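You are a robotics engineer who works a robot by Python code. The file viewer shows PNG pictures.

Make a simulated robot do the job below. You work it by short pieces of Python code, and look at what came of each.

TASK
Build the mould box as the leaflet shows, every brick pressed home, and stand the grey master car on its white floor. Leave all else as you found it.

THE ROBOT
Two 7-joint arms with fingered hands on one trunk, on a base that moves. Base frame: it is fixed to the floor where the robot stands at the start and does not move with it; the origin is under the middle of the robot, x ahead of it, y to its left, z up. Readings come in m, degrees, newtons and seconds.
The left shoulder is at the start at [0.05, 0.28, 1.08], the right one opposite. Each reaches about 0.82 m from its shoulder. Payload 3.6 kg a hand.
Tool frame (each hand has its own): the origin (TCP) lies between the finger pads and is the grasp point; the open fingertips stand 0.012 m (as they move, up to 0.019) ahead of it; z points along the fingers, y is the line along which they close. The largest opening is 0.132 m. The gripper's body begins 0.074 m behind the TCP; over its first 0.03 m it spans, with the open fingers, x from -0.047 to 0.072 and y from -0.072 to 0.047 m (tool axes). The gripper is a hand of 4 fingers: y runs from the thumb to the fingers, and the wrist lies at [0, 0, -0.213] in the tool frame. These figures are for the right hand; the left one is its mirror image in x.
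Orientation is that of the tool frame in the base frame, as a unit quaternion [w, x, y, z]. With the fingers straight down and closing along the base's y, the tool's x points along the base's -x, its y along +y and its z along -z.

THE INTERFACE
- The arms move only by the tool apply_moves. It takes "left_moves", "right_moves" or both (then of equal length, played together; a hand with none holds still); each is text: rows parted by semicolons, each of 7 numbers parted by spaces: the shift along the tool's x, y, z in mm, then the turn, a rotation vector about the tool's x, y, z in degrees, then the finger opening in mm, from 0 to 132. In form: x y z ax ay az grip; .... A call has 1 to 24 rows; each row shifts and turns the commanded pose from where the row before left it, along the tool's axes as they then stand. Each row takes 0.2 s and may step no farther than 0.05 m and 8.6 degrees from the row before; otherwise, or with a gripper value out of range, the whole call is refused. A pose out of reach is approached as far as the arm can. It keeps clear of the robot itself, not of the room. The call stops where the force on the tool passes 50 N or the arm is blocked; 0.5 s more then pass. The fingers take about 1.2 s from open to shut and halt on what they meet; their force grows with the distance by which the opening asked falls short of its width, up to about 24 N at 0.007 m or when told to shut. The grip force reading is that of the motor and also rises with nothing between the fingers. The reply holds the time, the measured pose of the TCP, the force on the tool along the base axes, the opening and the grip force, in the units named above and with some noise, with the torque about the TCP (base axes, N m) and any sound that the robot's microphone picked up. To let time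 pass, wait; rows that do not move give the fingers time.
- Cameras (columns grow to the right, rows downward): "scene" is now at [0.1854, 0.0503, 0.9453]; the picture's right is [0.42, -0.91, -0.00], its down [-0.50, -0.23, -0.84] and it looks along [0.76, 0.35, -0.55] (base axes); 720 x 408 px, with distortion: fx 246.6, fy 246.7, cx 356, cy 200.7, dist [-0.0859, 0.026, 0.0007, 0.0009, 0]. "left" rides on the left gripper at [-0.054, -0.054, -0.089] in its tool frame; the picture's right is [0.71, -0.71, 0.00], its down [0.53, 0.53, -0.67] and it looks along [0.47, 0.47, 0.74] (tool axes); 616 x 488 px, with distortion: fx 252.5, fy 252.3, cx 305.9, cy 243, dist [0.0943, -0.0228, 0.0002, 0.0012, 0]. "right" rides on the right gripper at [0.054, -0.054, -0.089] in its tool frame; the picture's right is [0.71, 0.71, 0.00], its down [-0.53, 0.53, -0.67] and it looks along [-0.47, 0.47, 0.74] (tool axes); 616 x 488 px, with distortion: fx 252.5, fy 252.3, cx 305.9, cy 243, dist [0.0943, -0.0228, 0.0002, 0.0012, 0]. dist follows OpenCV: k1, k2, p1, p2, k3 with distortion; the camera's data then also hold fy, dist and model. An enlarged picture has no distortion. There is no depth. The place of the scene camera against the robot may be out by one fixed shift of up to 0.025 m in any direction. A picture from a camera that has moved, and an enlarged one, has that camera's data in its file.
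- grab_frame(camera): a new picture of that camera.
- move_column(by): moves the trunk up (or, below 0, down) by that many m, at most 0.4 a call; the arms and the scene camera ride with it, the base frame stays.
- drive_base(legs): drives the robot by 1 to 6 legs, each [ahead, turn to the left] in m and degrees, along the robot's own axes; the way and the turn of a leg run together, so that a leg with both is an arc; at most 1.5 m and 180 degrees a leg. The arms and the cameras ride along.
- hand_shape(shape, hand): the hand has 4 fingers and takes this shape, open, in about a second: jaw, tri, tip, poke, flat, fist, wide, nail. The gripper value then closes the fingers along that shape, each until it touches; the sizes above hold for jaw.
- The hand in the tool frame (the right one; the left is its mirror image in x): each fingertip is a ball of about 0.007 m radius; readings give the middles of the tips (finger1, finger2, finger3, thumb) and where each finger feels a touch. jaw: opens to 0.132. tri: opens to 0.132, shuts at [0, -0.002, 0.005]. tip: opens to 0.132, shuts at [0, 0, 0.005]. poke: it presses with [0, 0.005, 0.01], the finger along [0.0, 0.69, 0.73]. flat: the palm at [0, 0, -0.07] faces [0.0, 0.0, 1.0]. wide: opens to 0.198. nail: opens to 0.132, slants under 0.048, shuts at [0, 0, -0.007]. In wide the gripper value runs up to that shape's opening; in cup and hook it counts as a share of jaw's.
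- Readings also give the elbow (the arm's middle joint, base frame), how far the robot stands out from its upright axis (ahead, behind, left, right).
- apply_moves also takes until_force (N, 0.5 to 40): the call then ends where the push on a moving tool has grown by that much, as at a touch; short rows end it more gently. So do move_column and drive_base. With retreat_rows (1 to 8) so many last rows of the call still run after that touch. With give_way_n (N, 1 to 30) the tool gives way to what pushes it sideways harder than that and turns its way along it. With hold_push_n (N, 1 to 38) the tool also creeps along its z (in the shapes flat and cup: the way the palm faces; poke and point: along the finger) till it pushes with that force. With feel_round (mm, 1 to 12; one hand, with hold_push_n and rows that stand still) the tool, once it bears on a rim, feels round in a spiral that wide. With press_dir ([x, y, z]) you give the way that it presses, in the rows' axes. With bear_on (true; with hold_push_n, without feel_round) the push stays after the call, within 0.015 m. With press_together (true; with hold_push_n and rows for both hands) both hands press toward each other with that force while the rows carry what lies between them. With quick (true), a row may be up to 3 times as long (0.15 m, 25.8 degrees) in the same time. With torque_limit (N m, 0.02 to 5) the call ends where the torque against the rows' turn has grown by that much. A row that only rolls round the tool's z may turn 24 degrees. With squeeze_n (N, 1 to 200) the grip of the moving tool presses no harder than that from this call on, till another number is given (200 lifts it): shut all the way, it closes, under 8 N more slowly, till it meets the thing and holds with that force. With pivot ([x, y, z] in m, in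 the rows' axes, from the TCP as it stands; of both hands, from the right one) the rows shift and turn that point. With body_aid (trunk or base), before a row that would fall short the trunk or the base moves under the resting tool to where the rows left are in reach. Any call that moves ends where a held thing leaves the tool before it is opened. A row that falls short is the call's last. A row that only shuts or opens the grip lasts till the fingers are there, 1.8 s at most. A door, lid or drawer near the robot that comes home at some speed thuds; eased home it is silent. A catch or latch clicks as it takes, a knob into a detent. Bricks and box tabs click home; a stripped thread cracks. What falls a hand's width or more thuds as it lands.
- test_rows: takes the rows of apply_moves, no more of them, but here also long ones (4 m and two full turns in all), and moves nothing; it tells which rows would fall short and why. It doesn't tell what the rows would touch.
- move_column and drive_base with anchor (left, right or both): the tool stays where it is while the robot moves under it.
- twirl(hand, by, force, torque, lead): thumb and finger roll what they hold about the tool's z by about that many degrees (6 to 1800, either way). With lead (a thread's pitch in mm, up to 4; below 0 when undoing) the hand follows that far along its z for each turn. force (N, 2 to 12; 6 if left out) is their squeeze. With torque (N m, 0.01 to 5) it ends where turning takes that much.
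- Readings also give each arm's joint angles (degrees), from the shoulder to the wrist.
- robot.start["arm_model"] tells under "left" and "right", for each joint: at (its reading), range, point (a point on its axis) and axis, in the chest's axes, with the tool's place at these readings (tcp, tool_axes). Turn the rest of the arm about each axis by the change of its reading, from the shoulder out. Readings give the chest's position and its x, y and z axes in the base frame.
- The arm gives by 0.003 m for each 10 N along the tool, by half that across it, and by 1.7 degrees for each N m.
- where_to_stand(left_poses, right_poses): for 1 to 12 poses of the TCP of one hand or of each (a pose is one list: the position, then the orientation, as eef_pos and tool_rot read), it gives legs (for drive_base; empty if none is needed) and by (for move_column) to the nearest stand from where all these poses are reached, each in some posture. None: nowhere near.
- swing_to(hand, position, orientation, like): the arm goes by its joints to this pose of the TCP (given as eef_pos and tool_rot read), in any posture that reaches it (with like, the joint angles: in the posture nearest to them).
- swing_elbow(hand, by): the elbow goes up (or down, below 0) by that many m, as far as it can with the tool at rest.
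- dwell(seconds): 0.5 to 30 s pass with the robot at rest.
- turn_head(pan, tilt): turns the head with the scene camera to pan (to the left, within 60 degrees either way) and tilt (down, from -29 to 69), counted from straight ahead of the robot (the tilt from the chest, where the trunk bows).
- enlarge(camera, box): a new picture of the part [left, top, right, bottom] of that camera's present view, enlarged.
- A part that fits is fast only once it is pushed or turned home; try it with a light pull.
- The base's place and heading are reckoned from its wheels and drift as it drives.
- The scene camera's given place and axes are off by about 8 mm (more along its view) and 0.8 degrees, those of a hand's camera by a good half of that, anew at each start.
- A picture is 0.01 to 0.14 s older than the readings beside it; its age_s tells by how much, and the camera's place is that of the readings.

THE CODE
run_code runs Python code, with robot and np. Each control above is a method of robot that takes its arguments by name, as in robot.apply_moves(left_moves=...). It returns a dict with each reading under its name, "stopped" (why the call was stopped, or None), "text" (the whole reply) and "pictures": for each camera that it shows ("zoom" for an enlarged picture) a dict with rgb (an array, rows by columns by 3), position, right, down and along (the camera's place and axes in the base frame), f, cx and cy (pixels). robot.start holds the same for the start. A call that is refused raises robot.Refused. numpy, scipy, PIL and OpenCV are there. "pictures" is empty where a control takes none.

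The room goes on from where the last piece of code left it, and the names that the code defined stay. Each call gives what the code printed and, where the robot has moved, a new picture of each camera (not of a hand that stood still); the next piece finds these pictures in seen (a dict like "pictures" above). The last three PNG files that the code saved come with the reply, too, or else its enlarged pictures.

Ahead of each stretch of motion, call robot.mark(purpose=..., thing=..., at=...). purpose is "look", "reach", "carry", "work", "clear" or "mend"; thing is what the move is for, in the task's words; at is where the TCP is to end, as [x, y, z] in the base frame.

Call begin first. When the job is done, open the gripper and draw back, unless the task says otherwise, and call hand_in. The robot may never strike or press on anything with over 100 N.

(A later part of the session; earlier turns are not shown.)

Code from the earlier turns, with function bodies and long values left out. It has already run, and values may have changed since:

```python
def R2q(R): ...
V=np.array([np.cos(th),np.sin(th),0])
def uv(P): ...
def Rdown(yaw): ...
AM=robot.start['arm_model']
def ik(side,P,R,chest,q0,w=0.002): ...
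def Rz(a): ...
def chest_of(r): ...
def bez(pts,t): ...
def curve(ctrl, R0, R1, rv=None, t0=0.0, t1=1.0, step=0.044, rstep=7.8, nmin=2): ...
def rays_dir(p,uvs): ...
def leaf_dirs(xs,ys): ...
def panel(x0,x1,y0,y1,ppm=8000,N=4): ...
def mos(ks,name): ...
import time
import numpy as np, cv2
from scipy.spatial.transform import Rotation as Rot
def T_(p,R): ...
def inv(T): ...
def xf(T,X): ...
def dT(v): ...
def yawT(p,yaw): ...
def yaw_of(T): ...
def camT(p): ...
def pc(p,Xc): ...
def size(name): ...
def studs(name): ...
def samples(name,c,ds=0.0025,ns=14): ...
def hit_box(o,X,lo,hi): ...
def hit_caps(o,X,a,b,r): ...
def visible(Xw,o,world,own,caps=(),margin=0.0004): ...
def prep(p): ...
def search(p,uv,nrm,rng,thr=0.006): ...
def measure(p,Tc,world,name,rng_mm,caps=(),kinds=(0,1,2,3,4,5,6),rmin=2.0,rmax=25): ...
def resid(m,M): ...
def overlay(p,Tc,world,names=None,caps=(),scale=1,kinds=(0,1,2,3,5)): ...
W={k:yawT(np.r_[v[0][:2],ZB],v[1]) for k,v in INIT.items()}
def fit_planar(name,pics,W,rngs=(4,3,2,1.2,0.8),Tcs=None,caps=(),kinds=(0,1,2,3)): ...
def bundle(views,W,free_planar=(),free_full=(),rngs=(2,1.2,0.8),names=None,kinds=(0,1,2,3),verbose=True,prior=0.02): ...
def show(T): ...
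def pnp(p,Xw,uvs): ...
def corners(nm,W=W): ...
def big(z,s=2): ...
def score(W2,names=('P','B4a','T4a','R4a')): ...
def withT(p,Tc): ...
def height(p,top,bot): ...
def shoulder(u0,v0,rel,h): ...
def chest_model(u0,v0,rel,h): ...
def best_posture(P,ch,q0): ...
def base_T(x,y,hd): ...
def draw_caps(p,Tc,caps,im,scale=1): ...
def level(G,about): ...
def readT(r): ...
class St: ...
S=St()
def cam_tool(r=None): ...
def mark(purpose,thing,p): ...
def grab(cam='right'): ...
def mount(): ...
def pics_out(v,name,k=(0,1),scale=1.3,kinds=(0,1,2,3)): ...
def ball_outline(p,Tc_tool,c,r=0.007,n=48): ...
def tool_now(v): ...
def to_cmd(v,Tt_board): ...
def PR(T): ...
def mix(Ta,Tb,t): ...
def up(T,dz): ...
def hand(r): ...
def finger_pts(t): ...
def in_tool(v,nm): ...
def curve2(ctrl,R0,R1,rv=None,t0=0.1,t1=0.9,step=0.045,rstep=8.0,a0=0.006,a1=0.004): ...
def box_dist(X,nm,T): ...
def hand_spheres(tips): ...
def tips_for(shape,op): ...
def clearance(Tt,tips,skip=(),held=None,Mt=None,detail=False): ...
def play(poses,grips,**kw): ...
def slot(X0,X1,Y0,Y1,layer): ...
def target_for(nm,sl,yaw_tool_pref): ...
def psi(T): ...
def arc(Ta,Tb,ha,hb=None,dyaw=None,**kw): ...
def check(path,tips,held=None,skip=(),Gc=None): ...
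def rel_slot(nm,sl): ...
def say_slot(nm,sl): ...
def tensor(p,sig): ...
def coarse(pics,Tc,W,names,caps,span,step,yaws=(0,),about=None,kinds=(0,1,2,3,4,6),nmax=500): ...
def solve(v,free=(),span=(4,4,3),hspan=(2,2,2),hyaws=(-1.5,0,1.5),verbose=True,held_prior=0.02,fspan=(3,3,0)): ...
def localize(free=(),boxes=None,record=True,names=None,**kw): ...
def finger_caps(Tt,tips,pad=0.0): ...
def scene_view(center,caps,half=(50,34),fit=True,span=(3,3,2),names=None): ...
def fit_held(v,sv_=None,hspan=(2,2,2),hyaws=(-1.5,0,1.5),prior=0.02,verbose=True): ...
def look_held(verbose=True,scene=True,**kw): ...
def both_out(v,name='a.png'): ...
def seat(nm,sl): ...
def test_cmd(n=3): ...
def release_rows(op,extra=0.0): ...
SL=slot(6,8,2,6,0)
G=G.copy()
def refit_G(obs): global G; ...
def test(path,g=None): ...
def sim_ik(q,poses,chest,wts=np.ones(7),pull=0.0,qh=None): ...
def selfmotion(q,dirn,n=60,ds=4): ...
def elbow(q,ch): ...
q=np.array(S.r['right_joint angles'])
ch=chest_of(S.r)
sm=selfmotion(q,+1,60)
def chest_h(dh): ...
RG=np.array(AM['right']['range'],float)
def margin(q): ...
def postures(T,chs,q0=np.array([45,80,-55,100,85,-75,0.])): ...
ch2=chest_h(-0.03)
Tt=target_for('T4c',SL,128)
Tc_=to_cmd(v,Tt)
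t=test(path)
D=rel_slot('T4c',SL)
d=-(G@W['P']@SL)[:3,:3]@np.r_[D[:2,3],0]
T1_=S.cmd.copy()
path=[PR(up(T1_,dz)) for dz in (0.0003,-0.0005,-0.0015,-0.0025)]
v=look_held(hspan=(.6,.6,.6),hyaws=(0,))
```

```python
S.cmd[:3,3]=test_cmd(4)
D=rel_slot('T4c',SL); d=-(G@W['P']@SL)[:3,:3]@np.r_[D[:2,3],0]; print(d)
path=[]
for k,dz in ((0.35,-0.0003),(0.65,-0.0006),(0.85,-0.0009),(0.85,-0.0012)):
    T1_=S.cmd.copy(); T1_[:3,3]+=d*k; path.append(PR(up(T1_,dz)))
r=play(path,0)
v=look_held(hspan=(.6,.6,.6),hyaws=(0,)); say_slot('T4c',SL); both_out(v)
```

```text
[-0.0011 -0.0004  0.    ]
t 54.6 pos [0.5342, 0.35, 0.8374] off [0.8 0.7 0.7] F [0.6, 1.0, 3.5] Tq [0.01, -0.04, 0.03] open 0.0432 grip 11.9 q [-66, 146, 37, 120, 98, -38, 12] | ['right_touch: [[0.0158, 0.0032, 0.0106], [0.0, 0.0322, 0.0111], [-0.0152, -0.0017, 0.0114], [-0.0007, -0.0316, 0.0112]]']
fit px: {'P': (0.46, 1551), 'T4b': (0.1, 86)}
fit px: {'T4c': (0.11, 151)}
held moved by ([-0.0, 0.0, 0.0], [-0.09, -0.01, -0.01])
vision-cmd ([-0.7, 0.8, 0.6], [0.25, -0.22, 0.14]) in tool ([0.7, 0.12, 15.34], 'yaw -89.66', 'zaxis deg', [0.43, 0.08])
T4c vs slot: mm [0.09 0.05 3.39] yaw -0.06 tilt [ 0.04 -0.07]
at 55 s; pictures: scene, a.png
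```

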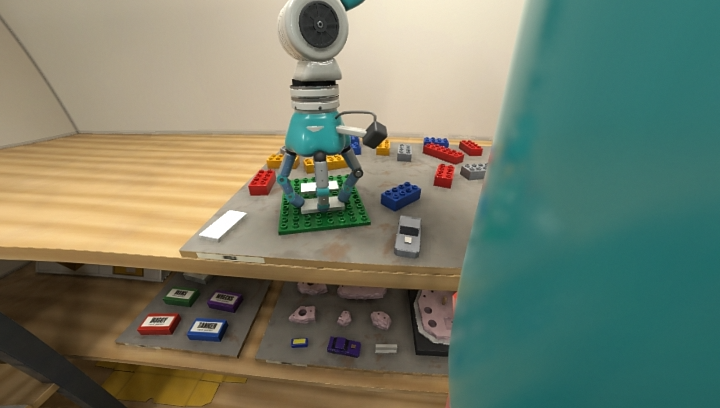

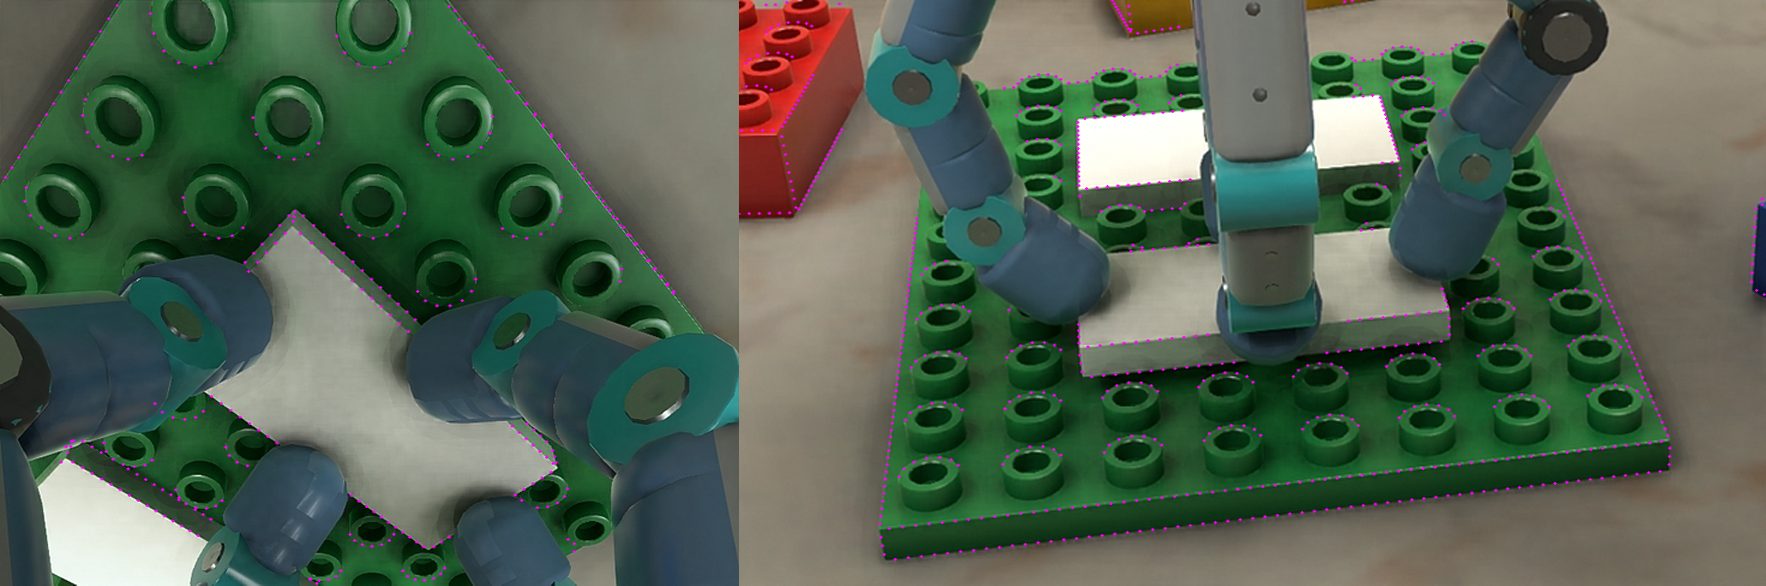

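```python
def say(r):
    S.r=r; ex=[l for l in r['text'].split('\n') if not any(l.startswith(a) for a in ('left','right_eef','right_tool','right_wrist','right_opening','right_grip','right_shape','right_fingertips','right_joint','right_elbow','right joints allow','robot x','stands','chest axes','head','time'))]
    print('t %.1f'%r['time'],'pos',r['right_eef_pos'],'F',r['right_wrist_force'],'open',r['right_opening'],'grip',r['right_grip_force'],'q',np.round(r['right_joint angles']).astype(int).tolist(),'|',ex)
r=robot.move_column(by=-0.013,until_force=22); say(r)
v=look_held(hspan=(.6,.6,1.2),hyaws=(0,)); say_slot('T4c',SL); both_out(v)
```

```text
t 56.0 pos [0.534, 0.3508, 0.8355] F [0.5, 0.1, 3.8] open 0.0444 grip 11.7 q [-64, 146, 36, 120, 99, -38, 12] | ['right_touch: [[0.016, 0.0028, 0.0107], [0.0006, 0.0317, 0.0104], [-0.0149, -0.0027, 0.0102], [0.0025, -0.031, 0.0103]]', 'trunk travel left (down, up): [-0.408, 0.267]', 'chest position: [0.1639, 0.0487, 1.1323]', 'heard: click', 'stopped: the force on the tool changed by as much as was asked; the commanded pose is now the measured one']
fit px: {'P': (0.46, 1472), 'T4b': (0.13, 86)}
fit px: {'T4c': (0.13, 141)}
held moved by ([0.1, 0.1, 0.3], [-0.0, 0.01, -0.08])
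vision-cmd ([-0.9, 0.8, -3.0], [0.47, -0.38, 0.29]) in tool ([0.6, -0.02, 15.08], 'yaw -89.58', 'zaxis deg', [0.43, 0.07])
T4c vs slot: mm [0.06 0.06 0.03] yaw 0.01 tilt [-0.04  0.19]
at 56 s; pictures: scene, right, left, a.png
```

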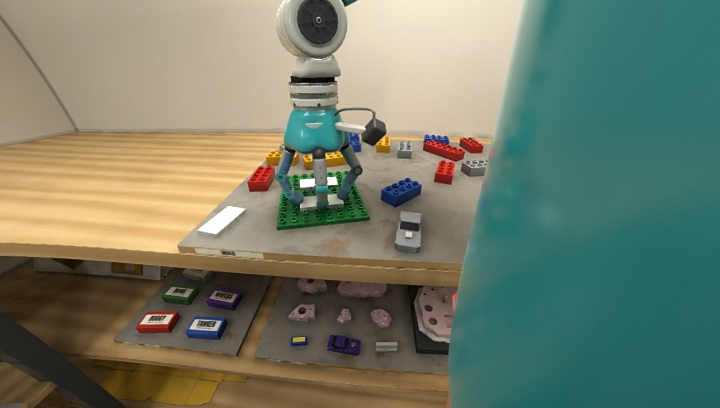

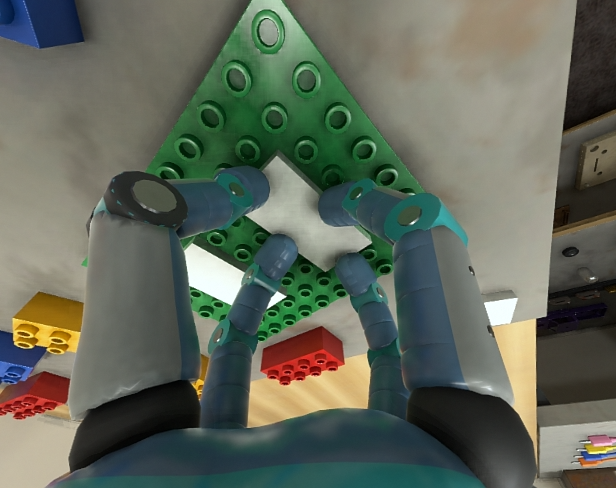

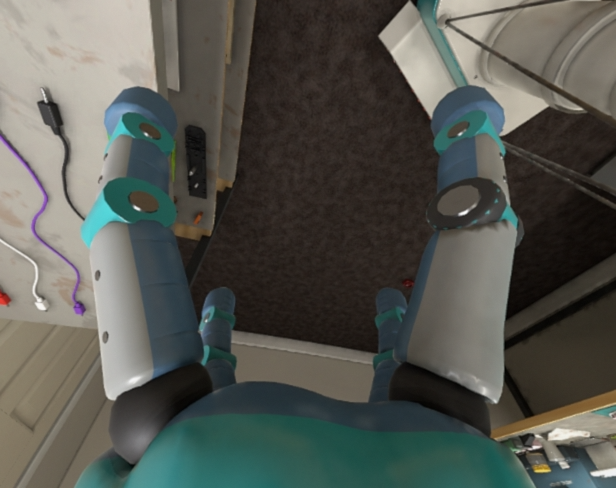

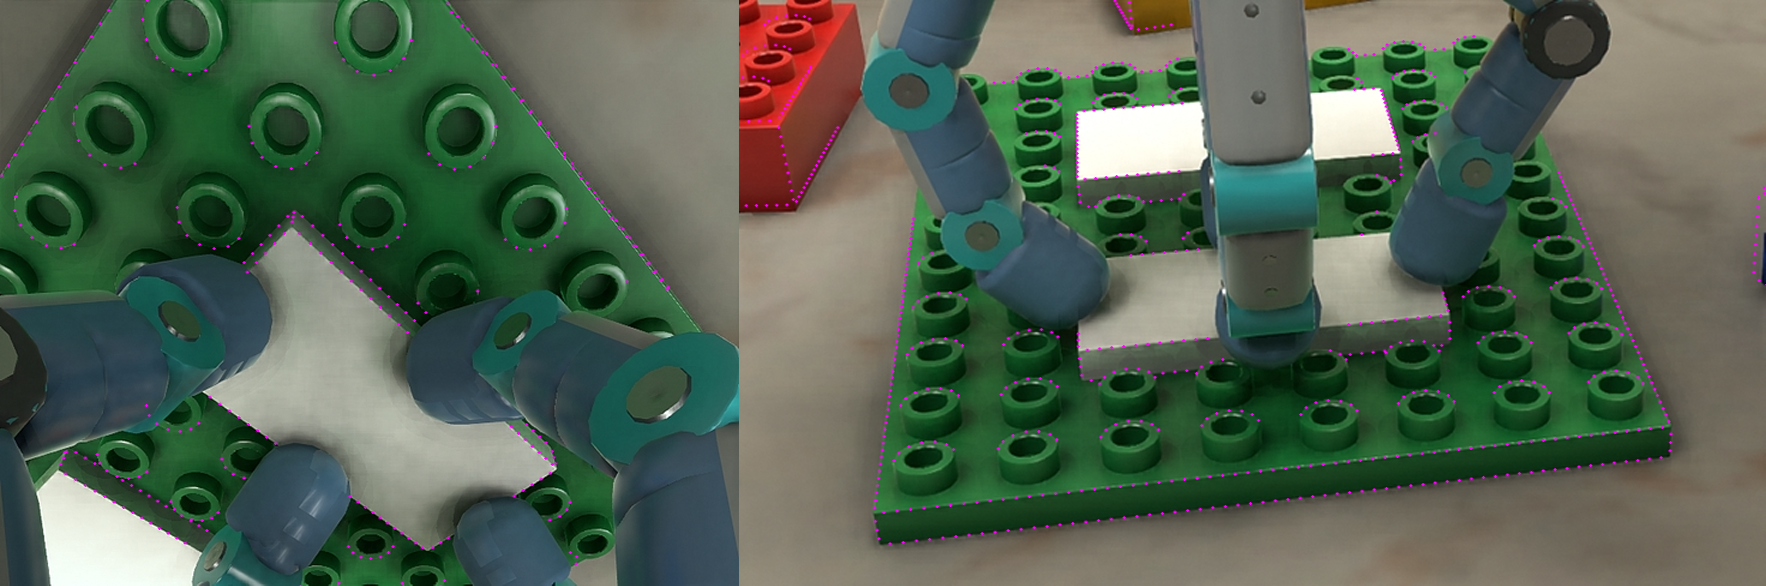

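```python
seat('T4c',SL); S.cmd=readT(S.r); S.cmd[:3,3]=test_cmd(4)
_m=AM['right']; _A=np.array(_m['axis'],float); _A/=np.linalg.norm(_A,axis=1)[:,None]; _P=np.array(_m['point'],float); _at=np.array(_m['at'])
_K=np.array([[[0,-a[2],a[1]],[a[2],0,-a[0]],[-a[1],a[0],0]] for a in _A]); _K2=_K@_K; _tcp=np.array(_m['tcp']); _ta=np.array(_m['tool_axes']).T
u_,_,vt_=np.linalg.svd(_ta); _ta=u_@vt_; I3=np.eye(3)
def fkf(q):
    a=np.radians(q-_at); Rs=I3+np.sin(a)[:,None,None]*_K+(1-np.cos(a))[:,None,None]*_K2; ts=_P-np.einsum('ijk,ik->ij',Rs,_P)
    R=I3;t=np.zeros(3);pts=np.empty((7,3));axs=np.empty((7,3))
    for i in range(7):
        pts[i]=R@_P[i]+t;axs[i]=R@_A[i];t=R@ts[i]+t;R=R@Rs[i]
    return R@_tcp+t,R@_ta,pts,axs
def simf(q,poses,chest,sub=2):
    cp,cR=chest; q=np.array(q,float); out=[];err=0; J=np.empty((6,7))
    Pa,Ra,_,_=fkf(q)
    for P,R in poses:
        Pb=cR.T@(P-cp); Rb=cR.T@R
        for s in list(np.arange(1,sub+1)/sub)+[1]:
            Pm=Pa+(Pb-Pa)*s; Rm=Ra+(Rb-Ra)*s
            p,r,pts,axs=fkf(q); M=Rm@r.T; e=np.r_[Pm-p,(M[2,1]-M[1,2])/2,(M[0,2]-M[2,0])/2,(M[1,0]-M[0,1])/2]
            d=p-pts; J[0]=axs[:,1]*d[:,2]-axs[:,2]*d[:,1];J[1]=axs[:,2]*d[:,0]-axs[:,0]*d[:,2];J[2]=axs[:,0]*d[:,1]-axs[:,1]*d[:,0];J[3:]=axs.T
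            w=np.ones(7)
            for k in range(3):
                Jw=J*w; dq=Jw.T@np.linalg.solve(Jw@Jw.T+2e-5*np.eye(6),e); qn=q+np.degrees(dq); bad=((qn<RG[:,0])|(qn>RG[:,1]))&(w>0)
                if not bad.any(): break
                w[bad]=0
            q=np.clip(qn,RG[:,0],RG[:,1])
        out.append(q); Pa,Ra=Pb,Rb; err=max(err,np.linalg.norm(e[:3]))
    return np.array(out),err
ch=chest_of(S.r); print(ch)
def chest_h(dh):
    cp,cR=ch; return (cp+np.array([0,0,dh])+cR[:,0]*(-dh*0.075),cR@Rot.from_euler('y',-dh*20,degrees=True).as_matrix())
def line(Ta,Tb,h=0.88):
    A,B=Ta[:3,3],Tb[:3,3]; n=int(max(np.linalg.norm(A-B)/0.06,np.degrees(Rot.from_matrix(Tb[:3,:3]@Ta[:3,:3].T).magnitude())/18))+3
    rv=Rot.from_matrix(Tb[:3,:3]@Ta[:3,:3].T).as_rotvec(); ts=np.arange(1,n+1)/n; s=3*ts**2-2*ts**3
    Rs=Rot.from_rotvec(s[:,None]*rv).as_matrix()@Ta[:3,:3]
    return [(A+(B-A)*a+np.array([0,0,max(0,h-(A[2]+(B[2]-A[2])*a))*min(1,np.sin(np.pi*t)*1.6)]),R) for a,t,R in zip(s,ts,Rs)]
STEPS=[('B4',(6,10,6,8,0)),('R6',(0,6,6,8,0)),('R4',(0,2,2,6,0)),('B4',(8,10,2,6,0)),('R4',(0,4,0,2,0)),('B6',(4,10,0,2,0)),
('Y4',(0,2,4,8,1)),('G4',(8,10,4,8,1)),('Y6',(2,8,6,8,1)),('G4',(0,2,0,4,1)),('Y4',(8,10,0,4,1)),('G6',(2,8,0,2,1)),
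('B6',(4,10,6,8,2)),('R4',(0,4,6,8,2)),('B4',(0,2,2,6,2)),('R4',(8,10,2,6,2)),('B4',(6,10,0,2,2)),('R6',(0,6,0,2,2))]
for nm in W:
    if nm[0] in 'TP': continue
    T=T_(W[nm][:3,3]+[0,0,0.0205],Rdown(yaw_of(W[nm])+90)); print(nm,clearance(T,tips_for('tip',44),skip=[nm],detail=True))
T=T_(W['T4a'][:3,3]+[0,0,0.012],Rdown(yaw_of(W['T4a'])+180)); print('T4a',clearance(T,tips_for('tip',76),skip=['T4a'],detail=True))
```

```text
(array([0.1639, 0.0487, 1.1323]), array([[ 0.0721, -0.9974,  0.0023],
       [ 0.9968,  0.0722,  0.0349],
       [-0.035 , -0.0002,  0.9994]]))
R4a [(1.9, 'Y4a', 2), (4.4, 'P', 3), (18.1, 'T4a', 0)]
Y4a [(2.5, 'Y6', 2), (3.5, 'G4a', 1), (20.0, 'R4a', 3)]
Y6 [(18.9, 'R4a', 0), (22.9, 'P', 3), (24.5, 'Y4a', 0)]
G4a [(2.4, 'R4b', 2), (15.3, 'B4b', 2), (21.3, 'Y4a', 3)]
R4b [(-8.2, 'B4b', 3), (29.1, 'G4a', 0), (34.2, 'B4c', 0)]
B4b [(12.2, 'B4c', 3), (14.1, 'R4b', 0), (30.4, 'Y4b', 2)]
B4c [(1.6, 'Y4b', 2), (13.6, 'B4b', 1), (13.8, 'Y6', 3)]
Y4b [(-3.8, 'G4b', 3), (15.7, 'B4c', 1), (36.2, 'B4b', 1)]
G4b [(-4.9, 'Y4b', 1), (23.2, 'R6a', 3), (44.7, 'B4d', 2)]
B4a [(1.9, 'R4c', 2), (14.1, 'P', 0), (25.1, 'T4c', 0)]
R4c [(7.4, 'R6a', 2), (14.7, 'G6', 3), (25.7, 'B4a', 0)]
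G6 [(1.4, 'R4c', 0), (2.9, 'B6b', 2), (23.7, 'R6a', 1)]
R6a [(7.9, 'G6', 2), (22.2, 'B4d', 0), (30.9, 'R4d', 1)]
B4d [(0.5, 'R6a', 3), (1.8, 'R4d', 2), (36.6, 'Y4b', 0)]
R4d [(13.0, 'B4d', 1), (22.5, 'G6', 0), (36.7, 'R6a', 1)]
R6b [(11.2, 'B6b', 3), (37.7, 'R4d', 0), (43.2, 'G6', 0)]
B6b [(20.8, 'R6b', 0), (30.0, 'G6', 3), (39.9, 'R4d', 0)]
B6a [(29.8, 'B6b', 0), (269.1, 'car', 3)]
T4a [(8.6, 'P', 0), (29.6, 'R4a', 3), (38.1, 'T4c', 0)]
at 56 s; pictures: scene
```

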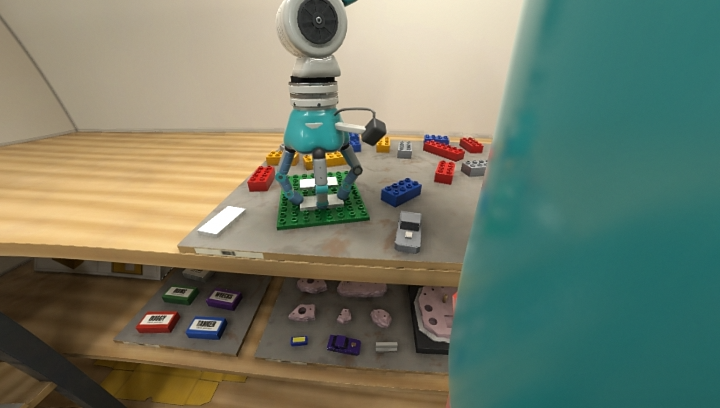

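```python
import itertools
def Rtilt(ps,tilt): return Rdown(ps)@Rot.from_euler('y',tilt,degrees=True).as_matrix()
def pen(qs):
    m=np.minimum(qs-RG[:,0],RG[:,1]-qs); need=np.array([12,8,12,5,10,8,12.])
    p=np.maximum(0,need-m); p4=np.maximum(0,22-qs[:,3])
    return float((p**2).sum(1).max()*0.5+(p4**2).max()*.5+np.maximum(0,12-abs(qs[:,5])).max()**2*0.3)
def leg(q,Ta,Tb,chs,deep):
    pth=line(Ta,Tb,0.885 if max(Ta[2,3],Tb[2,3])<0.86 else 0.915)+[PR(up(Tb,-deep)),PR(Tb)]
    qs,e=simf(q,pth,chs); trav=np.abs(np.diff(np.vstack([q,qs]),axis=0)).sum(0)
    return qs[-1],pen(qs)+pen(qs[-2:])*2+max(0,e-0.001)*3e4+0.04*trav.sum()
def wrap(a): return (a+180)%360-180
def pickT(nm,k):
    ps=yaw_of(W[nm])+90+180*k; R=Rdown(ps); best=R
    if nm=='R4b':
        best=min([Rtilt(ps,t) for t in (-7,7)],key=lambda R:-R[:,2]@V)
    return G@T_(W[nm][:3,3]+[0,0,.0205],best)
def placeT(sl,k):
    T=W['P']@slot(*sl); return G@T_(T[:3,3]+[0,0,.0205],Rdown(yaw_of(T)+90+180*k))
def beam(q0,T0,chs,steps,used=(),width=14):
    B=[(0.0,np.array(q0,float),T0,tuple(used),[])]
    for si,(cl,sl) in enumerate(steps):
        N=[]
        for c,q,T,us,hist in B:
            for nm in [k for k in W if k[:2]==cl and k not in us]:
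                if nm=='R4b' and 'B4b' not in us: continue
                if nm=='B4d' and 'R6a' not in us: continue
                if cl=='R4' and sl==(0,4,0,2,0) and 'R4a' not in us and nm!='R4a': continue
                for k in (0,1):
                    Tp=pickT(nm,k)
                    if abs(wrap(psi(Tp)-psi(T)))>150: continue
                    q1,c1=leg(q,T,Tp,chs,0.003)
                    for j in (0,1):
                        Tq=placeT(sl,j)
                        if abs(wrap(psi(Tp)-psi(Tq)))>150: continue
                        q2,c2=leg(q1,Tp,Tq,chs,0.013); N.append((c+c1+c2,q2,Tq,us+(nm,),hist+[(nm,round(psi(Tp)),round(psi(Tq)),q1.round().astype(int).tolist(),q2.round().astype(int).tolist(),round(c1),round(c2))]))
        N.sort(key=lambda x:x[0]); B=[];seen_=set()
        for x in N:
            key=(frozenset(x[3]),round(psi(x[2])/20),round(x[1][2]/8))
            if key in seen_: continue
            seen_.add(key);B.append(x)
            if len(B)>=width: break
    return B[0]
Tt0=G@T_((W['P']@slot(4,6,2,6,0))[:3,3]+[0,0,.015],Rdown(128.5))
RES={}
t=time.time()
for dh in (0.0,0.04):
    chs=chest_h(dh); al,e=postures(Tt0,chs); al=al[np.argsort(al[:,2])]
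    for j3 in (-90,-60,-35):
        q0=al[np.argmin(abs(al[:,2]-j3))]; b=beam(q0,Tt0,chs,STEPS,width=6); RES[dh,j3]=(q0,b); print(dh,q0.round(),uv(elbow(q0,chs)).round(2),round(b[0]),round(time.time()-t))
```

```text
0.0 [ 69.  85. -89. 123.  82. -64.  10.] [0.1  0.75 1.18] 11035 11
0.0 [ 46.  82. -59. 123.  79. -76.   8.] [0.12 0.75 1.12] 6339 20
0.0 [ 28.  73. -34. 122.  73. -90.   5.] [0.13 0.74 1.05] 12841 30
0.04 [ 63.  81. -89. 119.  78. -61.  11.] [0.09 0.75 1.19] 4166 40
0.04 [ 40.  78. -59. 119.  73. -74.   7.] [0.12 0.75 1.13] 3663 49
0.04 [ 23.  67. -35. 118.  67. -89.   2.] [0.14 0.73 1.06] 7254 59
at 56 s; pictures: none, as the robot has not moved
```

```python
for key in [(0.04,-60),(0.04,-90),(0.0,-60)]:
    print(key)
    for h_ in RES[key][1][4]: print('  ',h_)
```

```text
(0.04, -60)
   ('B4a', 68, 128, [23, 101, -59, 133, 71, -55, 65], [33, 85, -58, 133, 69, -71, 16], 7, 6)
   ('R6a', 153, 128, [22, 107, -71, 87, 118, -44, -90], [36, 87, -58, 118, 78, -68, -1], 32, 29)
   ('R4c', 94, 38, [19, 115, -70, 120, 91, -35, 8], [40, 77, -55, 106, 78, -75, 85], 9, 16)
   ('B4c', 41, 38, [42, 75, -54, 68, 88, -73, 45], [38, 75, -58, 130, 68, -79, 111], 11, 18)
   ('R4a', 120, 128, [54, 61, -62, 90, 77, -79, 4], [49, 71, -62, 104, 78, -76, 1], 9, 3)
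   ('B6b', 154, 128, [44, 123, -122, 101, 143, -23, -127], [38, 65, -50, 118, 68, -87, 14], 54, 91)
   ('Y4b', 110, 38, [25, 83, -41, 71, 91, -71, -32], [30, 81, -42, 111, 79, -79, 83], 16, 9)
   ('G4b', -74, 38, [12, 94, -40, 86, 97, -61, 155], [26, 79, -44, 135, 70, -83, 107], 8, 14)
   ('Y6', 49, 128, [35, 73, -44, 89, 78, -79, 57], [27, 86, -45, 125, 76, -75, 5], 6, 6)
   ('G4a', -116, -142, [57, 53, -54, 41, 79, -80, -161], [42, 72, -51, 104, 77, -82, -94], 22, 10)
   ('Y4a', -158, -142, [51, 59, -52, 68, 77, -81, -100], [40, 69, -54, 127, 70, -86, -69], 14, 13)
   ('G6', -141, 128, [14, 120, -80, 111, 116, -23, -152], [37, 65, -44, 114, 71, -90, 7], 79, 87)
   ('B6a', 137, 128, [-56, 10, 62, 126, 57, -101, -102], [6, 55, -6, 131, 62, -112, -2], 1595, 951)
   ('R4d', 122, 128, [-17, 65, 30, 66, 65, -90, -75], [10, 59, -4, 116, 64, -107, -14], 54, 23)
   ('B4b', -148, -142, [51, 55, -26, 23, 61, -83, -156], [23, 62, -19, 108, 68, -101, -100], 89, 24)
   ('R4b', 113, -142, [50, 49, -17, 32, 45, -82, -47], [19, 58, -23, 132, 65, -107, -78], 39, 34)
   ('B4d', -165, 128, [0, 72, 6, 57, 72, -85, -143], [25, 49, -24, 123, 61, -113, 9], 34, 88)
   ('R6b', 25, 128, [-34, 51, 51, 80, 59, -96, 13], [29, 54, -23, 109, 63, -106, -4], 94, 67)
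(0.04, -90)
   ('B4c', 41, 128, [60, 79, -87, 69, 104, -61, 44], [60, 88, -90, 133, 70, -60, 20], 6, 7)
   ('R6a', 153, 128, [53, 107, -104, 87, 119, -42, -91], [63, 89, -92, 118, 81, -57, 2], 19, 14)
   ('R4c', 94, -142, [53, 115, -104, 120, 87, -37, 8], [66, 81, -90, 107, 86, -60, -92], 5, 10)
   ('B4d', -165, -142, [47, 95, -97, 59, 132, -53, -150], [63, 79, -89, 131, 70, -65, -63], 10, 27)
   ('R4a', 120, 128, [67, 64, -83, 90, 87, -68, 6], [64, 74, -84, 104, 84, -65, 3], 7, 3)
   ('B6b', 154, 128, [62, 127, -134, 100, 128, -27, -117], [58, 72, -77, 119, 75, -72, 19], 28, 38)
   ('Y4a', -158, -142, [62, 63, -75, 69, 90, -71, -99], [55, 88, -76, 111, 85, -65, -95], 9, 5)
   ('G4b', 106, -142, [44, 99, -82, 87, 107, -51, -28], [53, 86, -77, 136, 72, -68, -67], 7, 8)
   ('Y6', -131, 128, [55, 80, -76, 90, 90, -64, -122], [53, 91, -77, 126, 79, -63, 7], 6, 9)
   ('G4a', 64, 38, [64, 56, -74, 42, 95, -73, 19], [60, 77, -76, 104, 85, -69, 88], 33, 9)
   ('Y4b', -70, 38, [48, 89, -78, 72, 107, -59, 146], [60, 75, -78, 128, 74, -72, 116], 7, 12)
   ('G6', 39, 128, [42, 120, -104, 111, 108, -28, 32], [62, 75, -78, 115, 80, -71, 12], 27, 21)
   ('B6a', 137, 128, [38, 130, -142, 125, 87, 7, -69], [-55, 145, 21, 127, 96, -31, 12], 1459, 1073)
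   ('R4d', 122, 128, [4, 103, -59, 67, 134, -49, -82], [22, 82, -31, 116, 79, -83, -6], 443, 106)
   ('B4b', 32, 38, [53, 56, -36, 23, 71, -81, 25], [29, 71, -31, 108, 74, -91, 83], 68, 27)
   ('R4b', 113, -142, [54, 55, -43, 32, 69, -76, -43], [34, 74, -45, 133, 73, -88, -70], 52, 32)
   ('B4a', -112, 128, [11, 99, -45, 132, 72, -58, -116], [38, 64, -44, 124, 71, -94, 17], 82, 17)
   ('R6b', 25, 128, [35, 114, -115, 80, 163, -34, -15], [49, 73, -57, 110, 80, -82, 4], 424, 55)
(0.0, -60)
   ('B4a', 68, 128, [31, 108, -62, 137, 78, -54, 63], [40, 91, -58, 137, 76, -72, 16], 9, 8)
   ('R6a', 153, 128, [31, 112, -77, 90, 120, -47, -91], [41, 92, -58, 121, 83, -70, -1], 28, 26)
   ('R4c', 94, -142, [27, 122, -74, 123, 97, -37, 2], [47, 82, -58, 110, 84, -76, -94], 7, 11)
   ('B4c', -139, -142, [46, 81, -57, 73, 92, -75, -133], [46, 80, -59, 134, 75, -80, -67], 8, 22)
   ('R4a', 120, 128, [55, 63, -57, 94, 79, -85, 5], [49, 73, -55, 108, 80, -82, 1], 7, 3)
   ('B6b', 154, 128, [46, 131, -119, 104, 135, -29, -122], [38, 65, -42, 122, 72, -94, 14], 55, 142)
   ('Y4a', 22, 38, [47, 56, -35, 73, 68, -94, 80], [23, 77, -24, 113, 78, -91, 82], 7, 6)
   ('G4b', -74, 38, [-6, 88, -6, 88, 88, -76, 156], [21, 77, -28, 138, 75, -93, 107], 9, 14)
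   ('Y6', 49, 128, [31, 72, -31, 92, 76, -88, 57], [20, 85, -28, 128, 80, -84, 3], 6, 7)
   ('G4a', -116, -142, [57, 56, -45, 49, 74, -87, -158], [39, 71, -38, 107, 78, -92, -94], 15, 9)
   ('Y4b', 110, -142, [20, 84, -28, 74, 89, -78, -31], [37, 68, -41, 130, 74, -96, -69], 7, 15)
   ('G6', -141, 128, [16, 127, -80, 114, 124, -26, -159], [-66, 147, 45, 111, 108, -46, 4], 164, 831)
   ('B6a', 137, 128, [-59, 13, 67, 129, 64, -104, -99], [-46, 136, 22, 130, 100, -42, 8], 940, 2667)
   ('R4d', 122, 128, [-28, 77, 26, 69, 82, -83, -71], [23, 86, -26, 119, 84, -86, -6], 407, 124)
   ('B4b', 32, 38, [51, 63, -35, 35, 72, -86, 31], [32, 74, -28, 111, 79, -95, 84], 41, 26)
   ('R4b', 113, -142, [54, 60, -41, 42, 69, -82, -39], [36, 77, -39, 136, 80, -92, -69], 28, 33)
   ('B4d', -165, 128, [15, 98, -48, 63, 116, -64, -143], [42, 67, -40, 126, 78, -98, 19], 81, 104)
   ('R6b', 25, 128, [28, 120, -105, 83, 161, -37, -13], [41, 69, -37, 112, 78, -96, 3], 321, 151)
at 56 s; pictures: none, as the robot has not moved
```

```python
def beam(q0,T0,chs,steps,used=(),width=14):
    B=[(0.0,np.array(q0,float),T0,tuple(used),[])]; cache={}
    for si,(cl,sl) in enumerate(steps):
        N=[]
        for c,q,T,us,hist in B:
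            for nm in [k for k in W if k[:2]==cl and k not in us]:
                if nm=='R4b' and 'B4b' not in us: continue
                if nm=='B4d' and 'R6a' not in us: continue
                if cl=='R4' and sl==(0,4,0,2,0) and 'R4a' not in us and nm!='R4a': continue
                if nm=='B6a':
                    Tq=placeT(sl,0)
                    if sl not in cache: cache[sl]=postures(Tq,chs)[0]
                    for j3 in (-100,-80,-60):
                        q2=cache[sl][np.argmin(abs(cache[sl][:,2]-j3))]; N.append((c+60,q2,Tq,us+(nm,),hist+[(nm,137,round(psi(Tq)),'swing',q2.round().astype(int).tolist(),0,0)]))
                    continue
                for k in (0,1):
                    Tp=pickT(nm,k)
                    if abs(wrap(psi(Tp)-psi(T)))>150: continue
                    q1,c1=leg(q,T,Tp,chs,0.003); c1+=abs(wrap(psi(Tp)-psi(T)))*0.05
                    for j in (0,1):
                        Tq=placeT(sl,j)
                        if abs(wrap(psi(Tp)-psi(Tq)))>150: continue
                        q2,c2=leg(q1,Tp,Tq,chs,0.013); c2+=abs(wrap(psi(Tp)-psi(Tq)))*0.05
                        N.append((c+c1+c2,q2,Tq,us+(nm,),hist+[(nm,round(psi(Tp)),round(psi(Tq)),q1.round().astype(int).tolist(),q2.round().astype(int).tolist(),round(c1),round(c2))]))
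        N.sort(key=lambda x:x[0]); B=[];seen_=set();cnt={}
        for x in N:
            key=(frozenset(x[3]),round(psi(x[2])/20),round(x[1][2]/8)); fs=frozenset(x[3])
            if key in seen_ or cnt.get(fs,0)>=3: continue
            seen_.add(key);B.append(x);cnt[fs]=cnt.get(fs,0)+1
            if len(B)>=width: break
    return B[0]
t=time.time()
for dh in (0.03,):
    chs=chest_h(dh); al,e=postures(Tt0,chs)
    for j3 in (-100,-80):
        q0=al[np.argmin(abs(al[:,2]-j3))]; b=beam(q0,Tt0,chs,STEPS,width=20); RES[dh,j3]=(q0,b); print(dh,q0.round(),uv(elbow(q0,chs)).round(2),round(b[0]),round(time.time()-t))
        for h_ in b[4]: print('  ',h_)
```

```text
0.03 [  74.   82. -100.  120.   80.  -58.   12.] [0.08 0.75 1.21] 765 23
   ('B4a', 68, 128, [66, 104, -106, 134, 71, -50, 67], [71, 89, -102, 134, 71, -57, 21], 15, 15)
   ('R6a', 153, 128, [66, 108, -116, 88, 119, -43, -92], [75, 90, -104, 119, 83, -54, 2], 21, 16)
   ('R4c', 94, 38, [68, 117, -116, 121, 87, -40, 6], [77, 82, -102, 108, 90, -56, 88], 8, 12)
   ('B4d', 15, 38, [58, 96, -110, 60, 136, -52, 28], [75, 80, -101, 132, 72, -60, 119], 12, 30)
   ('R4a', 120, 128, [78, 65, -98, 91, 94, -61, 6], [77, 75, -99, 105, 89, -59, 3], 13, 3)
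   ('B6a', 137, 128, 'swing', [62, 73, -80, 120, 77, -70, 20], 0, 0)
   ('Y4b', 110, 38, [50, 90, -80, 73, 107, -60, -34], [60, 89, -81, 112, 87, -64, 85], 16, 13)
   ('G4b', -74, 38, [50, 100, -88, 88, 108, -51, 152], [59, 88, -82, 137, 73, -67, 113], 13, 14)
   ('Y6', 49, 128, [60, 81, -81, 91, 93, -63, 58], [59, 93, -82, 127, 80, -63, 7], 7, 10)
   ('G4a', -116, -142, [66, 57, -77, 44, 97, -73, -160], [65, 79, -81, 105, 87, -68, -91], 25, 9)
   ('Y4a', -158, -142, [66, 64, -80, 70, 93, -70, -98], [65, 76, -83, 129, 76, -71, -63], 10, 9)
   ('G6', -141, 128, [50, 122, -110, 112, 106, -31, -148], [64, 76, -79, 116, 82, -71, 13], 23, 30)
   ('B6b', 154, 128, [60, 128, -132, 101, 127, -28, -116], [46, 93, -64, 134, 80, -70, 13], 31, 39)
   ('R4d', 122, 128, [35, 105, -94, 68, 140, -47, -86], [50, 93, -67, 118, 87, -68, -4], 35, 23)
   ('B4b', 32, 38, [58, 62, -67, 27, 98, -75, 28], [56, 84, -69, 110, 87, -72, 87], 55, 21)
   ('R4b', -67, 38, [60, 60, -69, 36, 90, -70, 140], [56, 82, -71, 135, 77, -75, 114], 36, 28)
   ('B4c', 41, 128, [52, 79, -71, 70, 97, -68, 45], [60, 74, -71, 125, 80, -77, 22], 11, 14)
   ('R6b', 25, 128, [53, 116, -129, 80, 155, -36, -10], [61, 77, -71, 111, 85, -75, 5], 51, 37)
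0.03 [ 57.  82. -79. 120.  78. -66.  10.] [0.1  0.75 1.17] 783 47
   ('B4a', 68, 128, [46, 104, -83, 134, 72, -52, 66], [53, 89, -80, 134, 71, -64, 19], 12, 12)
   ('R6a', 153, 128, [45, 108, -94, 88, 119, -44, -91], [56, 90, -81, 119, 81, -61, 1], 22, 17)
   ('R4c', 94, 38, [44, 116, -93, 121, 89, -38, 7], [59, 82, -78, 108, 85, -65, 87], 7, 12)
   ('B4c', 41, 38, [55, 80, -77, 70, 100, -66, 45], [58, 80, -80, 132, 72, -69, 115], 8, 18)
   ('R4a', 120, 128, [66, 65, -80, 91, 86, -70, 6], [63, 75, -80, 105, 84, -68, 3], 13, 3)
   ('B6a', 137, 128, 'swing', [62, 73, -80, 120, 77, -70, 20], 0, 0)
   ('Y4b', 110, 38, [50, 90, -80, 73, 107, -60, -34], [60, 89, -81, 112, 87, -64, 85], 16, 13)
   ('G4b', -74, 38, [50, 100, -88, 88, 108, -51, 152], [59, 88, -82, 137, 73, -67, 113], 13, 14)
   ('Y6', 49, 128, [60, 81, -81, 91, 93, -63, 58], [59, 93, -82, 127, 80, -63, 7], 7, 10)
   ('G4a', -116, -142, [66, 57, -77, 44, 97, -73, -160], [65, 79, -81, 105, 87, -68, -91], 25, 9)
   ('Y4a', -158, -142, [66, 64, -80, 70, 93, -70, -98], [65, 76, -83, 129, 76, -71, -63], 10, 9)
   ('G6', -141, 128, [50, 122, -110, 112, 106, -31, -148], [64, 76, -79, 116, 82, -71, 13], 23, 30)
   ('B6b', 154, 128, [60, 128, -132, 101, 127, -28, -116], [46, 93, -64, 134, 80, -70, 13], 31, 39)
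   ('R4d', 122, 128, [35, 105, -94, 68, 140, -47, -86], [50, 93, -67, 118, 87, -68, -4], 35, 23)
   ('B4b', 32, 38, [58, 62, -67, 27, 98, -75, 28], [56, 84, -69, 110, 87, -72, 87], 55, 21)
   ('R4b', -67, 38, [60, 60, -69, 36, 90, -70, 140], [56, 82, -71, 135, 77, -75, 114], 36, 28)
   ('B4d', 15, 128, [39, 97, -84, 60, 127, -56, 32], [61, 75, -72, 125, 80, -77, 22], 29, 36)
   ('R6b', 25, 128, [54, 116, -130, 80, 155, -36, -10], [62, 77, -72, 111, 85, -75, 5], 50, 37)
at 56 s; pictures: none, as the robot has not moved
```

```python
chs=chest_h(0.03); q=np.array(S.r['right_joint angles'])
Ta_=G@T_(W['T4a'][:3,3]+[0,0,0.012],Rdown(yaw_of(W['T4a'])+180))
qa=simf(RES[0.03,-80][0],line(Tt0,up(Ta_,0.06)),chs)[0][-1]; print('like',qa.round())
def swing_path(qa,qb,chs,tips,n=21,held=None):
    out=[]
    for s in np.linspace(0,1,n):
        qq=qa+(qb-qa)*s; p,r_,pts,_=fkf(qq); T=T_(chs[0]+chs[1]@p,chs[1]@r_); X,R,_=hand_spheres(tips)
        out.append(np.r_[uv(T[:3,3]),np.degrees(np.arccos(-T[2,2])),(xf(T,X)[:,2]-R).min(),uv(chs[0]+chs[1]@pts[3])])
    return np.array(out)
for lift in (0.0,0.04):
    Ts=up(S.cmd,0.03+lift); qs=simf(q,[PR(up(S.cmd,0.03+lift*k/3)) for k in (1,2,3)],chs)[0][-1]
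    print(lift,qs.round()); print(swing_path(qs,qa,chs,tips_for('jaw',76),11).round(3))
```

```text
like [ 72.  60. -78. 109.  84. -78. -43.]
0.0 [-65. 147.  36. 120.  98. -38.  12.]
code69:8: RuntimeWarning: invalid value encountered in arccos
  out.append(np.r_[uv(T[:3,3]),np.degrees(np.arccos(-T[2,2])),(xf(T,X)[:,2]-R).min(),uv(chs[0]+chs[1]@pts[3])])
[[-0.133  0.625  0.863  0.22   0.851  0.036  0.691  1.302]
 [-0.119  0.707  0.907  7.915  0.889  0.092  0.693  1.326]
 [-0.095  0.762  0.937 12.246  0.916  0.146  0.696  1.326]
 [-0.073  0.791  0.945 13.138  0.923  0.191  0.702  1.306]
 [-0.065  0.797  0.933 11.867  0.913  0.218  0.711  1.27 ]
 [-0.078  0.782  0.909 10.483  0.89   0.223  0.722  1.226]
 [-0.11   0.751  0.885 10.728  0.865  0.204  0.735  1.183]
 [-0.153  0.707  0.869 11.771  0.848  0.163  0.745  1.15 ]
 [-0.197  0.657  0.865 11.32   0.844  0.105  0.749  1.133]
 [-0.235  0.608  0.87   7.674  0.852  0.039  0.742  1.137]
 [-0.264  0.57   0.884    nan  0.872 -0.027  0.723  1.16 ]]
0.04 [-58. 142.  37. 122. 104. -44.   8.]
[[-0.133  0.625  0.903  0.22   0.891  0.062  0.69   1.319]
 [-0.118  0.695  0.936  6.281  0.92   0.116  0.693  1.331]
 [-0.098  0.742  0.956  9.71   0.937  0.165  0.697  1.323]
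 [-0.081  0.767  0.956 10.662  0.938  0.202  0.704  1.296]
 [-0.079  0.772  0.941 10.515  0.923  0.221  0.714  1.258]
 [-0.094  0.759  0.918 10.86   0.898  0.22   0.726  1.216]
 [-0.124  0.731  0.895 12.094  0.874  0.196  0.738  1.176]
 [-0.163  0.691  0.879 12.979  0.857  0.154  0.746  1.147]
 [-0.203  0.646  0.872 11.934  0.851  0.098  0.749  1.133]
 [-0.237  0.603  0.875  7.804  0.857  0.035  0.742  1.138]
 [-0.264  0.57   0.884    nan  0.872 -0.027  0.723  1.16 ]]
at 56 s; pictures: none, as the robot has not moved
```

```python
mark('clear','white tile',S.cmd[:3,3]+[0,0,.065])
T0=S.cmd.copy()
r=play([PR(up(T0,dz)) for dz in (0.0003,0.002,0.008,0.02,0.035)],76)
r=robot.move_column(by=0.03); say(r); ch=chest_of(r)
Th=up(Ta_,0.085); qa=simf(qa,[PR(Th)],ch)[0][-1]
sp=swing_path(np.array(r['right_joint angles']),qa,ch,tips_for('jaw',76)); print(sp[:,4].min())
if sp[:,4].min()>0.855:
    mark('reach','white tile',Ta_[:3,3])
    r=robot.swing_to(hand='right',position=[float(x) for x in Th[:3,3]],orientation=R2q(Th[:3,:3]),like=[float(x) for x in qa]); say(r)
    S.cmd=Th.copy(); print(test_cmd(),Th[:3,3])
```

```text
t 58.6 pos [0.5342, 0.3512, 0.8683] off [-0.   0.5  0.5] F [0.7, -0.7, 0.5] Tq [0.04, 0.02, 0.02] open 0.0768 grip 0.1 q [-57, 142, 36, 123, 103, -43, 9] | []
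t 59.6 pos [0.5349, 0.3511, 0.8971] F [0.2, 0.3, 0.0] open 0.0768 grip 0.1 q [-55, 145, 32, 122, 106, -40, 7] | ['trunk travel left (down, up): [-0.439, 0.237]', 'chest position: [0.1648, 0.0452, 1.1598]']
0.8713492939029829
t 64.5 pos [0.4347, 0.4535, 0.9083] F [0.0, 0.2, 0.4] open 0.0768 grip 0.1 q [74, 61, -75, 110, 86, -81, -43] | ['trunk travel left (down, up): [-0.439, 0.237]', 'chest position: [0.1632, 0.0456, 1.1589]']
[0.4347 0.4529 0.9091] [0.4349 0.4532 0.9093]
at 64 s; pictures: scene, right, left
```

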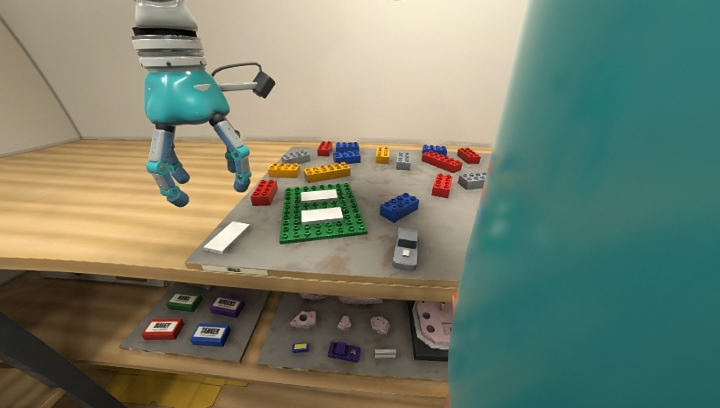

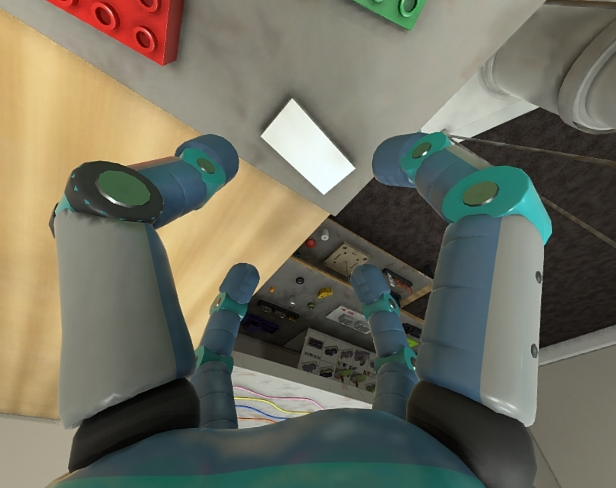

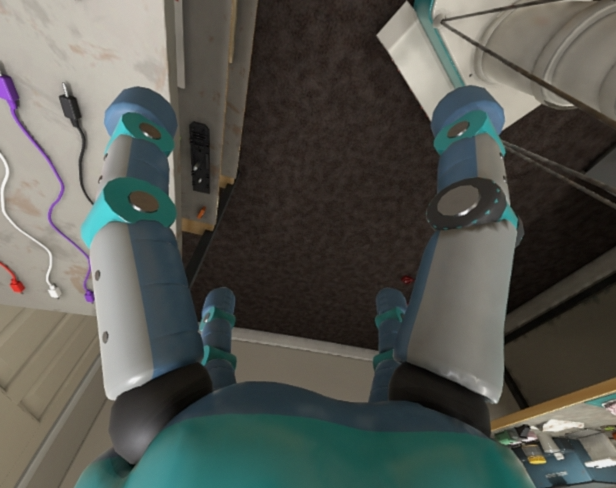

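```python
r=robot.hand_shape(shape='tip',hand='right'); S.r=r; S.grip=132
old=W['T4a'].copy(); v=localize(free=['T4a'],boxes=[[190,40,440,240],[170,120,440,334],[0,0,330,260],[290,0,616,260]]); print(show(inv(old)@W['T4a']),in_tool(v,'T4a'))
Tt=T_(W['T4a'][:3,3]+[0,0,0.0118],Rdown(yaw_of(W['T4a'])+180)); Tc_=to_cmd(v,Tt)
r=play([PR(up(Tc_,dz)) for dz in (0.07,0.052,0.035,0.022,0.013,0.008)],[110,90,76,76,76,76]); hand(r)
v=localize(free=['T4a']); print(in_tool(v,'T4a')); pics_out(v,'a.png')
```

```text
fit px: {'T4a': (0.21, 346), 'R4a': (0.47, 118), 'P': (0.97, 44)}
vision-reading ([0.2, 3.3, 1.8], [-1.62, -0.57, 0.17]) reading-cmd ([-0.9, 0.3, -0.7], [0.27, 0.01, 0.09])
([-1.1, -1.1, 0.0], [0.0, 0.0, 0.25]) ([2.37, 1.67, 98.27], 'yaw -89.99', 'zaxis deg', [1.43, -0.27])
t 67.1 pos [0.4341, 0.4502, 0.83] off [ 0.2 -0.  -0.8] F [-0.1, 0.9, 0.5] Tq [-0.03, 0.02, 0.0] open 0.0791 grip 3.7 q [66, 58, -78, 108, 77, -74, -42] | []
t 67.1 open 0.0791 grip 3.7 tips [[95.6, -0.1, -9.4], [-1.0, 44.8, 4.9], [-95.1, 0.1, -8.4], [0.1, -47.6, 5.0]] touch None
fit px: {'T4a': (0.18, 323), 'R4a': (0.46, 39), 'P': (0.9, 44)}
vision-reading ([0.1, 0.1, 1.5], [0.01, -0.51, 0.22]) reading-cmd ([-0.1, 0.1, -1.9], [-0.12, 0.07, 0.14])
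([-0.67, -0.87, 18.21], 'yaw -90.18', 'zaxis deg', [-1.23, -0.13])
at 67 s; pictures: scene, right, a.png
```

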